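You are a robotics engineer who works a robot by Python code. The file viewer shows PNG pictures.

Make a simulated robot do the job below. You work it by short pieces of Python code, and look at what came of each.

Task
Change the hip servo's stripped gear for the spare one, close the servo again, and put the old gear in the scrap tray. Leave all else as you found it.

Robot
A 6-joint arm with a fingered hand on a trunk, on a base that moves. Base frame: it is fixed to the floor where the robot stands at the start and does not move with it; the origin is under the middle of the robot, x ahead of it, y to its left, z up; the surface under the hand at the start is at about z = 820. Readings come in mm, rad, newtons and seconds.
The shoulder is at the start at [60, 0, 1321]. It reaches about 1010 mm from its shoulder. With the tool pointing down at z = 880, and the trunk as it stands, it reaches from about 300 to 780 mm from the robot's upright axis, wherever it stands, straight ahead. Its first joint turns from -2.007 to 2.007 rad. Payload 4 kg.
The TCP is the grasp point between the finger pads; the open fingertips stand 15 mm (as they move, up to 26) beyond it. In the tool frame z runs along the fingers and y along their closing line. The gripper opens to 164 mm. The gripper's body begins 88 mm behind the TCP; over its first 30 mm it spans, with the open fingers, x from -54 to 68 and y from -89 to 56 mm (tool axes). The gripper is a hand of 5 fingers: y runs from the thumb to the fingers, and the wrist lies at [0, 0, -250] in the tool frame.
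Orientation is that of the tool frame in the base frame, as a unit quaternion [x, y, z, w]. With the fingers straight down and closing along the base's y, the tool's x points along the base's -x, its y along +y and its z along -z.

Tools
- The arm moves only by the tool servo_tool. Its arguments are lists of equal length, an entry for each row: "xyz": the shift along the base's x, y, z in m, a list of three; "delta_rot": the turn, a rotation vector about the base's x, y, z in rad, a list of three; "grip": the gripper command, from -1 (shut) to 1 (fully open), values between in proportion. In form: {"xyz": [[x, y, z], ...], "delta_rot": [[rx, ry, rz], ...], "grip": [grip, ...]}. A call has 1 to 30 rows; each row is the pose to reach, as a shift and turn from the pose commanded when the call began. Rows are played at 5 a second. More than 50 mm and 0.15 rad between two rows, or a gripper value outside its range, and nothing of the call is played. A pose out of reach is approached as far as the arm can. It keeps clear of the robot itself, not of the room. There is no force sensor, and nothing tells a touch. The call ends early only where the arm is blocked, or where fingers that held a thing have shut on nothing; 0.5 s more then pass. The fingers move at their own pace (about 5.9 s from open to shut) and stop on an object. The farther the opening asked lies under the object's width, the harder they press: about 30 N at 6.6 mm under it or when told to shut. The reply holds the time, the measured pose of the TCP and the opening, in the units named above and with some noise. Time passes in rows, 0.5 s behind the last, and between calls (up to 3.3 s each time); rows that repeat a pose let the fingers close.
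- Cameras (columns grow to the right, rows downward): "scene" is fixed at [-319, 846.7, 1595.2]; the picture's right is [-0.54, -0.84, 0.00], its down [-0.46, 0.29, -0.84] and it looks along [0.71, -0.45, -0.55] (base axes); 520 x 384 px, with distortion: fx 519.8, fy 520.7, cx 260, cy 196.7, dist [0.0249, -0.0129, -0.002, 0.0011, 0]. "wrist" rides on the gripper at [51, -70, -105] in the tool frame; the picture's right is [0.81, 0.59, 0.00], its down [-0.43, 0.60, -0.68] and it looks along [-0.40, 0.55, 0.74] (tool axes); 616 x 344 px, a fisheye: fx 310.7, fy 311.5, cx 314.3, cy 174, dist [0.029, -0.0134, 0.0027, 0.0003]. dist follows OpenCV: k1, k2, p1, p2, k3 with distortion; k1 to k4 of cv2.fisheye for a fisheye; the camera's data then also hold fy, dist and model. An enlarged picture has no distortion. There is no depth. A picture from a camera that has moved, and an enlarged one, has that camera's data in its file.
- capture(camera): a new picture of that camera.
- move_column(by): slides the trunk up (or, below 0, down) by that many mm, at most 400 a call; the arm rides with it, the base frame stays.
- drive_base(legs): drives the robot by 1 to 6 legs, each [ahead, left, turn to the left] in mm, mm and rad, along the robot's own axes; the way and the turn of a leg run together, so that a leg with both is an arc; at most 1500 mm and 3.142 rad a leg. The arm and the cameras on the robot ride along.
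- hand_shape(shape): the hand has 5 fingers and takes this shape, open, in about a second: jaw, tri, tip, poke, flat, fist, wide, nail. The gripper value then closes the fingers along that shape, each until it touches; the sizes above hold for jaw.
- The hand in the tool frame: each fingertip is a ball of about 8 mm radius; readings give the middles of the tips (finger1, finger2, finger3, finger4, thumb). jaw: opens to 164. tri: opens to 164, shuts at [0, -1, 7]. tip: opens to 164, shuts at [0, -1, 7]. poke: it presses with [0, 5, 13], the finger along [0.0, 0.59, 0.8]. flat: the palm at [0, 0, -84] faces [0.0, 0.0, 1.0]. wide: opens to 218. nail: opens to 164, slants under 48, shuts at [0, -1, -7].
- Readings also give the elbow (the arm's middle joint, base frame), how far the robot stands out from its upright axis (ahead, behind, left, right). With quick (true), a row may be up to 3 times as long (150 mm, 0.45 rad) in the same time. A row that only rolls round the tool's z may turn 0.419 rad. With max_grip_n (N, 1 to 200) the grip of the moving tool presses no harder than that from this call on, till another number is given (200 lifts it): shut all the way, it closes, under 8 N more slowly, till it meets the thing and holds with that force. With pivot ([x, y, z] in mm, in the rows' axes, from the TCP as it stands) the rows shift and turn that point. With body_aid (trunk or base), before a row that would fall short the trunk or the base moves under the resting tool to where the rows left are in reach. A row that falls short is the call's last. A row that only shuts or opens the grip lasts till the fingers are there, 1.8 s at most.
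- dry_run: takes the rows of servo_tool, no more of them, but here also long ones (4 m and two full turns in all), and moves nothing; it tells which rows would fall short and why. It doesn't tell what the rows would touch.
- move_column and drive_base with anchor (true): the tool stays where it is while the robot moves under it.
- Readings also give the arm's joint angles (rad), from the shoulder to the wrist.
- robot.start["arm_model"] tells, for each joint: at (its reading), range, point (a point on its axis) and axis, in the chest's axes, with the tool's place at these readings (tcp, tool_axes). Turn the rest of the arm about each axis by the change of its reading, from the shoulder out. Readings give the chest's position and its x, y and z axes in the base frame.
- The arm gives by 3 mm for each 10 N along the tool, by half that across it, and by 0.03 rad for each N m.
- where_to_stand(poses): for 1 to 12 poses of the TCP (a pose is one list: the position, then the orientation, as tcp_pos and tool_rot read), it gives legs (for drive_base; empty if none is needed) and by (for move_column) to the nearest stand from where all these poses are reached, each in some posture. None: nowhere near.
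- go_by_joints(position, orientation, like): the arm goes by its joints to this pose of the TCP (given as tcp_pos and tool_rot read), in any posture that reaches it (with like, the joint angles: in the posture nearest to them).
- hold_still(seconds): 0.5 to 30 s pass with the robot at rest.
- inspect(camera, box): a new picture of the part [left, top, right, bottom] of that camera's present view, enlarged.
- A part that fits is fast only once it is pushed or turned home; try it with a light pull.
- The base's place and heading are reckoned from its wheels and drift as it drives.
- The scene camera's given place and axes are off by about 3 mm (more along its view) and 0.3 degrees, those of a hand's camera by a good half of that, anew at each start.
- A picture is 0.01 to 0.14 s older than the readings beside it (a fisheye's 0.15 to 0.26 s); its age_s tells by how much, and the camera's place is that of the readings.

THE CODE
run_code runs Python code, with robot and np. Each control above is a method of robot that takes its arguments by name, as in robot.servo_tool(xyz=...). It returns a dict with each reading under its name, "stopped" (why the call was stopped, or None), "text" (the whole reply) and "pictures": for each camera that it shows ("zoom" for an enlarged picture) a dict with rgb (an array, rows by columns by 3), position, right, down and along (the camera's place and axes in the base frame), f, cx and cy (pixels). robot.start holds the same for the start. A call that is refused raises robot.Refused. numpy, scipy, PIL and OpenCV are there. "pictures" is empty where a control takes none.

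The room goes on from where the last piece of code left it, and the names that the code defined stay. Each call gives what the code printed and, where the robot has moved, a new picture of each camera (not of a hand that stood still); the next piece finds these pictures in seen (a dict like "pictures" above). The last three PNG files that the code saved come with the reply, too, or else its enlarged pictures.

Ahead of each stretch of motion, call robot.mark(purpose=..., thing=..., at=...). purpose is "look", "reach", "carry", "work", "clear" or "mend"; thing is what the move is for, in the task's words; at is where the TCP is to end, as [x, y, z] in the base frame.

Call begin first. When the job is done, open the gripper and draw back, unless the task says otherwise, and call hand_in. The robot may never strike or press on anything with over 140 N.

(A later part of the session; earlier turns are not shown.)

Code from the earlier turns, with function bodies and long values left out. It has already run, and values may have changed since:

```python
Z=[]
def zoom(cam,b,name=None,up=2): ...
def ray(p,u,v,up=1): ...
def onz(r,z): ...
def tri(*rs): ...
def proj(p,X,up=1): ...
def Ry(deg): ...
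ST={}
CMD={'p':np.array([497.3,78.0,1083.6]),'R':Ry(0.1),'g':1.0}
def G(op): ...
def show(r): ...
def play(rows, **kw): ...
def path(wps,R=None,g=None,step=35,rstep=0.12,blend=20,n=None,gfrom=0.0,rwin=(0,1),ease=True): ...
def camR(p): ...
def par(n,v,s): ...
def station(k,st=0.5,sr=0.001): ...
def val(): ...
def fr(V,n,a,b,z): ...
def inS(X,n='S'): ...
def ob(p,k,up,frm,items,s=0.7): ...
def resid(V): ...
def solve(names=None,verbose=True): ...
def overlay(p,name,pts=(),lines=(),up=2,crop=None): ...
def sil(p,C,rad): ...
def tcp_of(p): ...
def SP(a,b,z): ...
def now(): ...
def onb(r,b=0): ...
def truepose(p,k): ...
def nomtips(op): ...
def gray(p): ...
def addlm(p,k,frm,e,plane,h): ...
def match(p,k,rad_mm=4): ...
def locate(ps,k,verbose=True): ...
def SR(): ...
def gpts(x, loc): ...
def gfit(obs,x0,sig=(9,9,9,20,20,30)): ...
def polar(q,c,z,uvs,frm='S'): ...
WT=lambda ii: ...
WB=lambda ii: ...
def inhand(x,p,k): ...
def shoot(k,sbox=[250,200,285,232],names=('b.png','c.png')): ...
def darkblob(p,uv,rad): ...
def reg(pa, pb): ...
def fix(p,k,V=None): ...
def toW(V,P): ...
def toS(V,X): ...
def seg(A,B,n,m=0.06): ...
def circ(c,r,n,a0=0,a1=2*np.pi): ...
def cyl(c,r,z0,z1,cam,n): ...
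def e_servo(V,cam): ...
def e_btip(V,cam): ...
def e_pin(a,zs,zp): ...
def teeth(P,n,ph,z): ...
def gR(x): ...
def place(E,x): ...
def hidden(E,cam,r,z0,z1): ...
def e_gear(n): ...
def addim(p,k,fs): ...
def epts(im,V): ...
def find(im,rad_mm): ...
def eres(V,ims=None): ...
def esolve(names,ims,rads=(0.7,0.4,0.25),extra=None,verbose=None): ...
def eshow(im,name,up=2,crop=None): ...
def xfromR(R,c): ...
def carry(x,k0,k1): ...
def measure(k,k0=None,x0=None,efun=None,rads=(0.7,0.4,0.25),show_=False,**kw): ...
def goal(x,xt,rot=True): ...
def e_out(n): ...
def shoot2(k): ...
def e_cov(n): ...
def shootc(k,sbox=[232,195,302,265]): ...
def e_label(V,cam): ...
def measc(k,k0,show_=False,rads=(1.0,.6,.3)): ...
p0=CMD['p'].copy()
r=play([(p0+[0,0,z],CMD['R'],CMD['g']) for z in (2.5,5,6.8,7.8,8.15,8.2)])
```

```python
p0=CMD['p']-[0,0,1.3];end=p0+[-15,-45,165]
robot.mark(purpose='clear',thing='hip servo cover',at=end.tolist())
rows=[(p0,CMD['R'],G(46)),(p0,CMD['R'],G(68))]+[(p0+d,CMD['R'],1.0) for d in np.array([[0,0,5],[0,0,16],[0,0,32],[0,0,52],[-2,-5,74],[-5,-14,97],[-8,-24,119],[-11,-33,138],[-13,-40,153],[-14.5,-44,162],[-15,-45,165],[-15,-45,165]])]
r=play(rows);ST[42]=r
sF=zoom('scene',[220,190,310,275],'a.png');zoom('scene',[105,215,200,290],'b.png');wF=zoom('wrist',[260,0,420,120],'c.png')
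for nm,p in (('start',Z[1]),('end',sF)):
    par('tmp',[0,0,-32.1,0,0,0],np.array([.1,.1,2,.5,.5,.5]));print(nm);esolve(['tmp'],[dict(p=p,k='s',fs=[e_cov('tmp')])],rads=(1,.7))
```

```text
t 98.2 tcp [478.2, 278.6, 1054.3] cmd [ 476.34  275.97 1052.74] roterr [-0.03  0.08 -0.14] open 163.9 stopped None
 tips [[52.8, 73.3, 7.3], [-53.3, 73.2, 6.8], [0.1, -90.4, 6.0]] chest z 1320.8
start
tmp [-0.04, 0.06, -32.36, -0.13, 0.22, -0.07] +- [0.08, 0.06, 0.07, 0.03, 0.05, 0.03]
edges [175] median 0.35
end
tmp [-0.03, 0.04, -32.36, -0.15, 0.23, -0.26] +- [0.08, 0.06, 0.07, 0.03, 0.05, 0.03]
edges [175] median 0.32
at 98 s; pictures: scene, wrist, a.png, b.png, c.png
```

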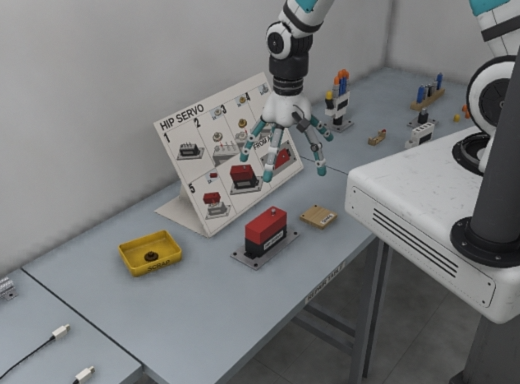

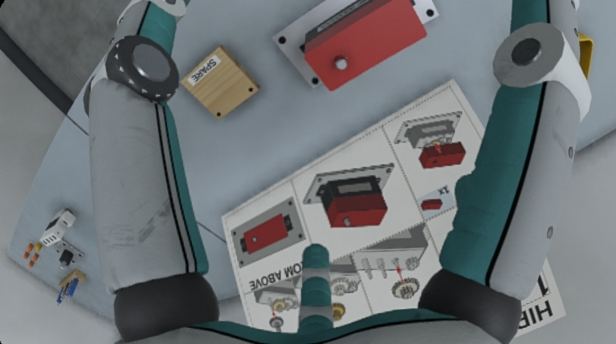

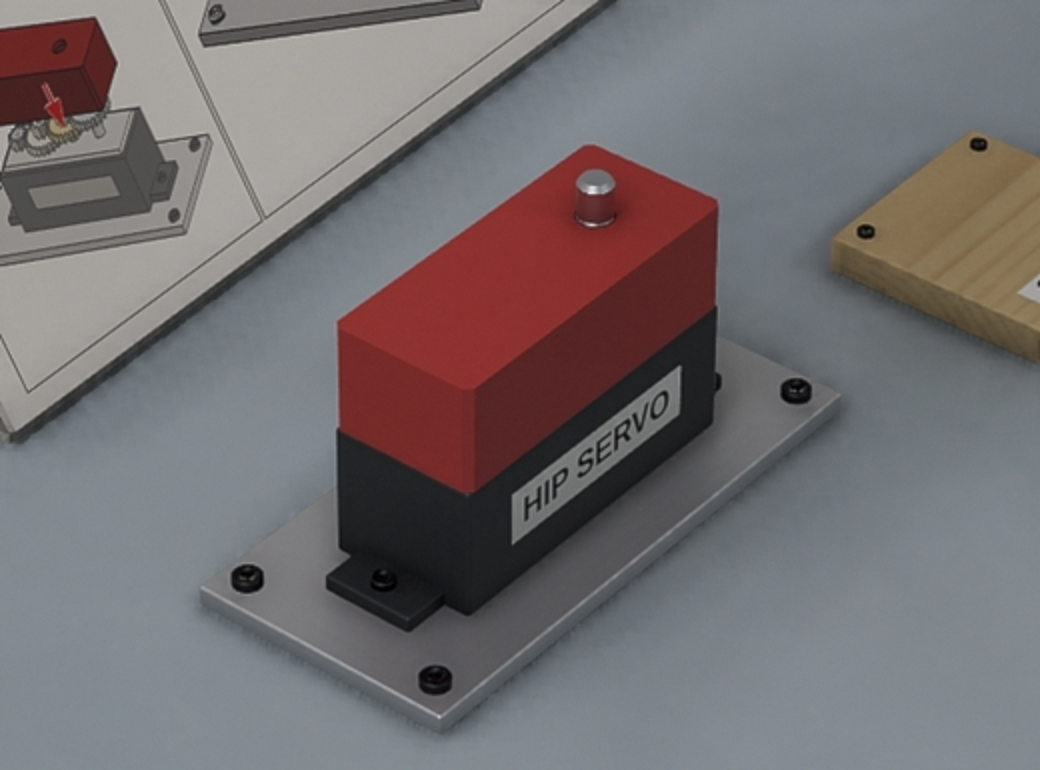

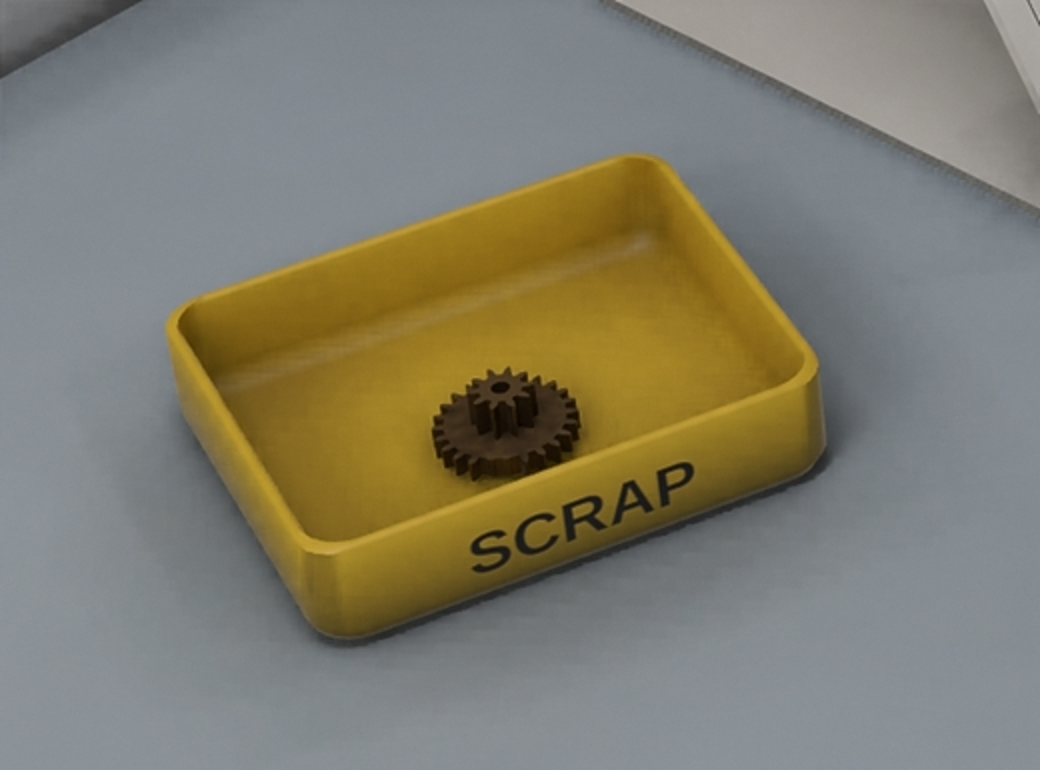

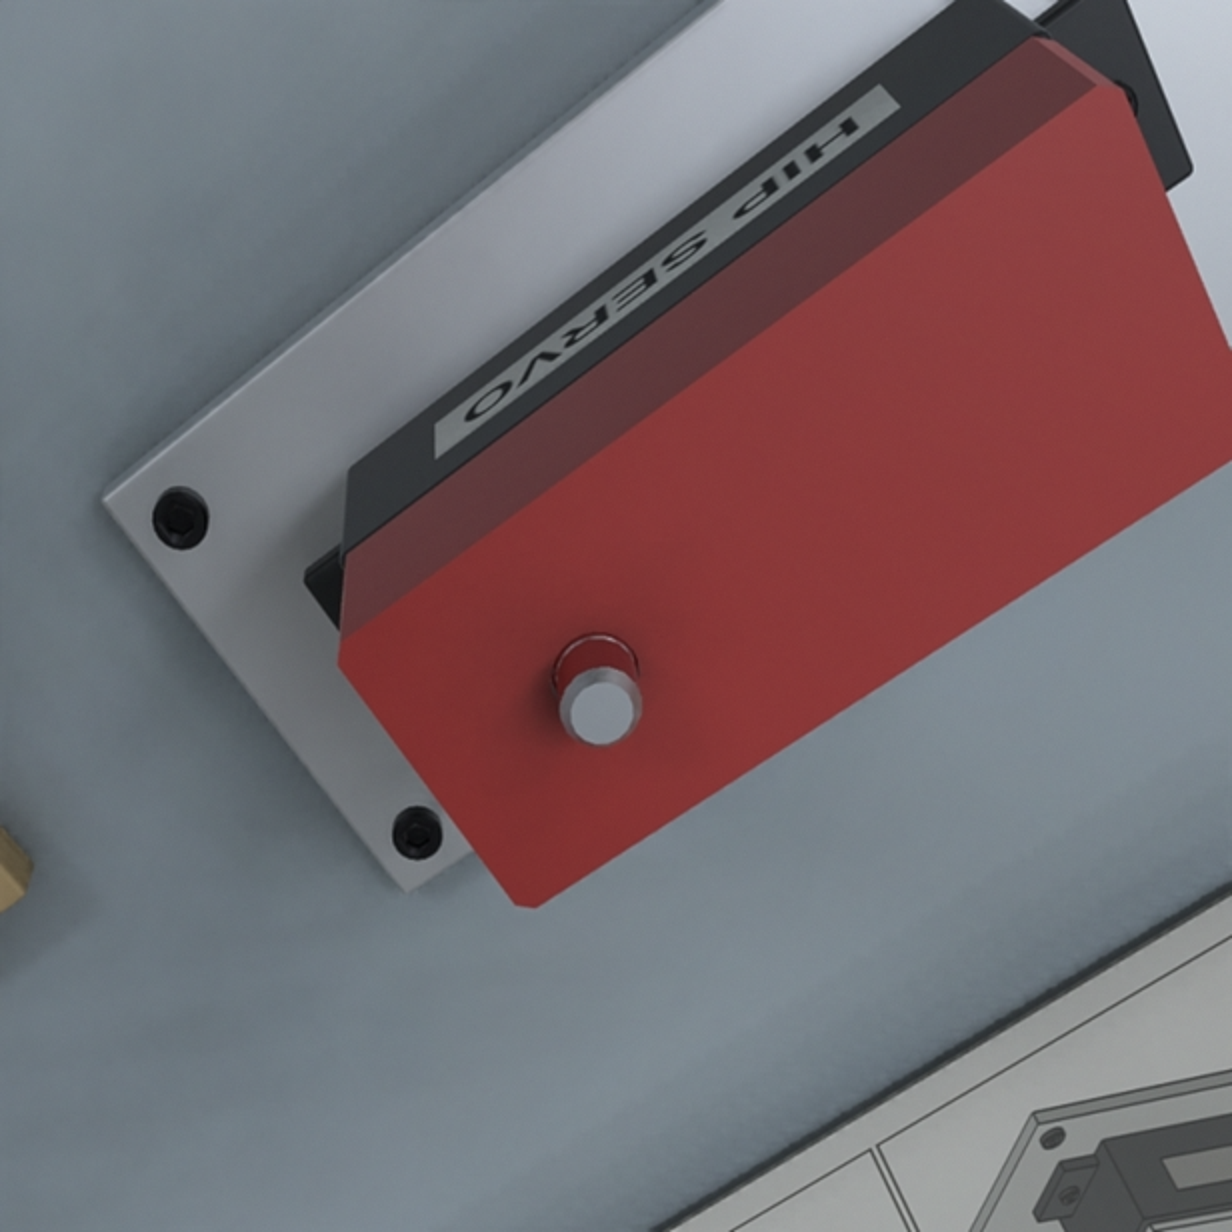

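Request:
hand_in()

```text
Handed in.
```

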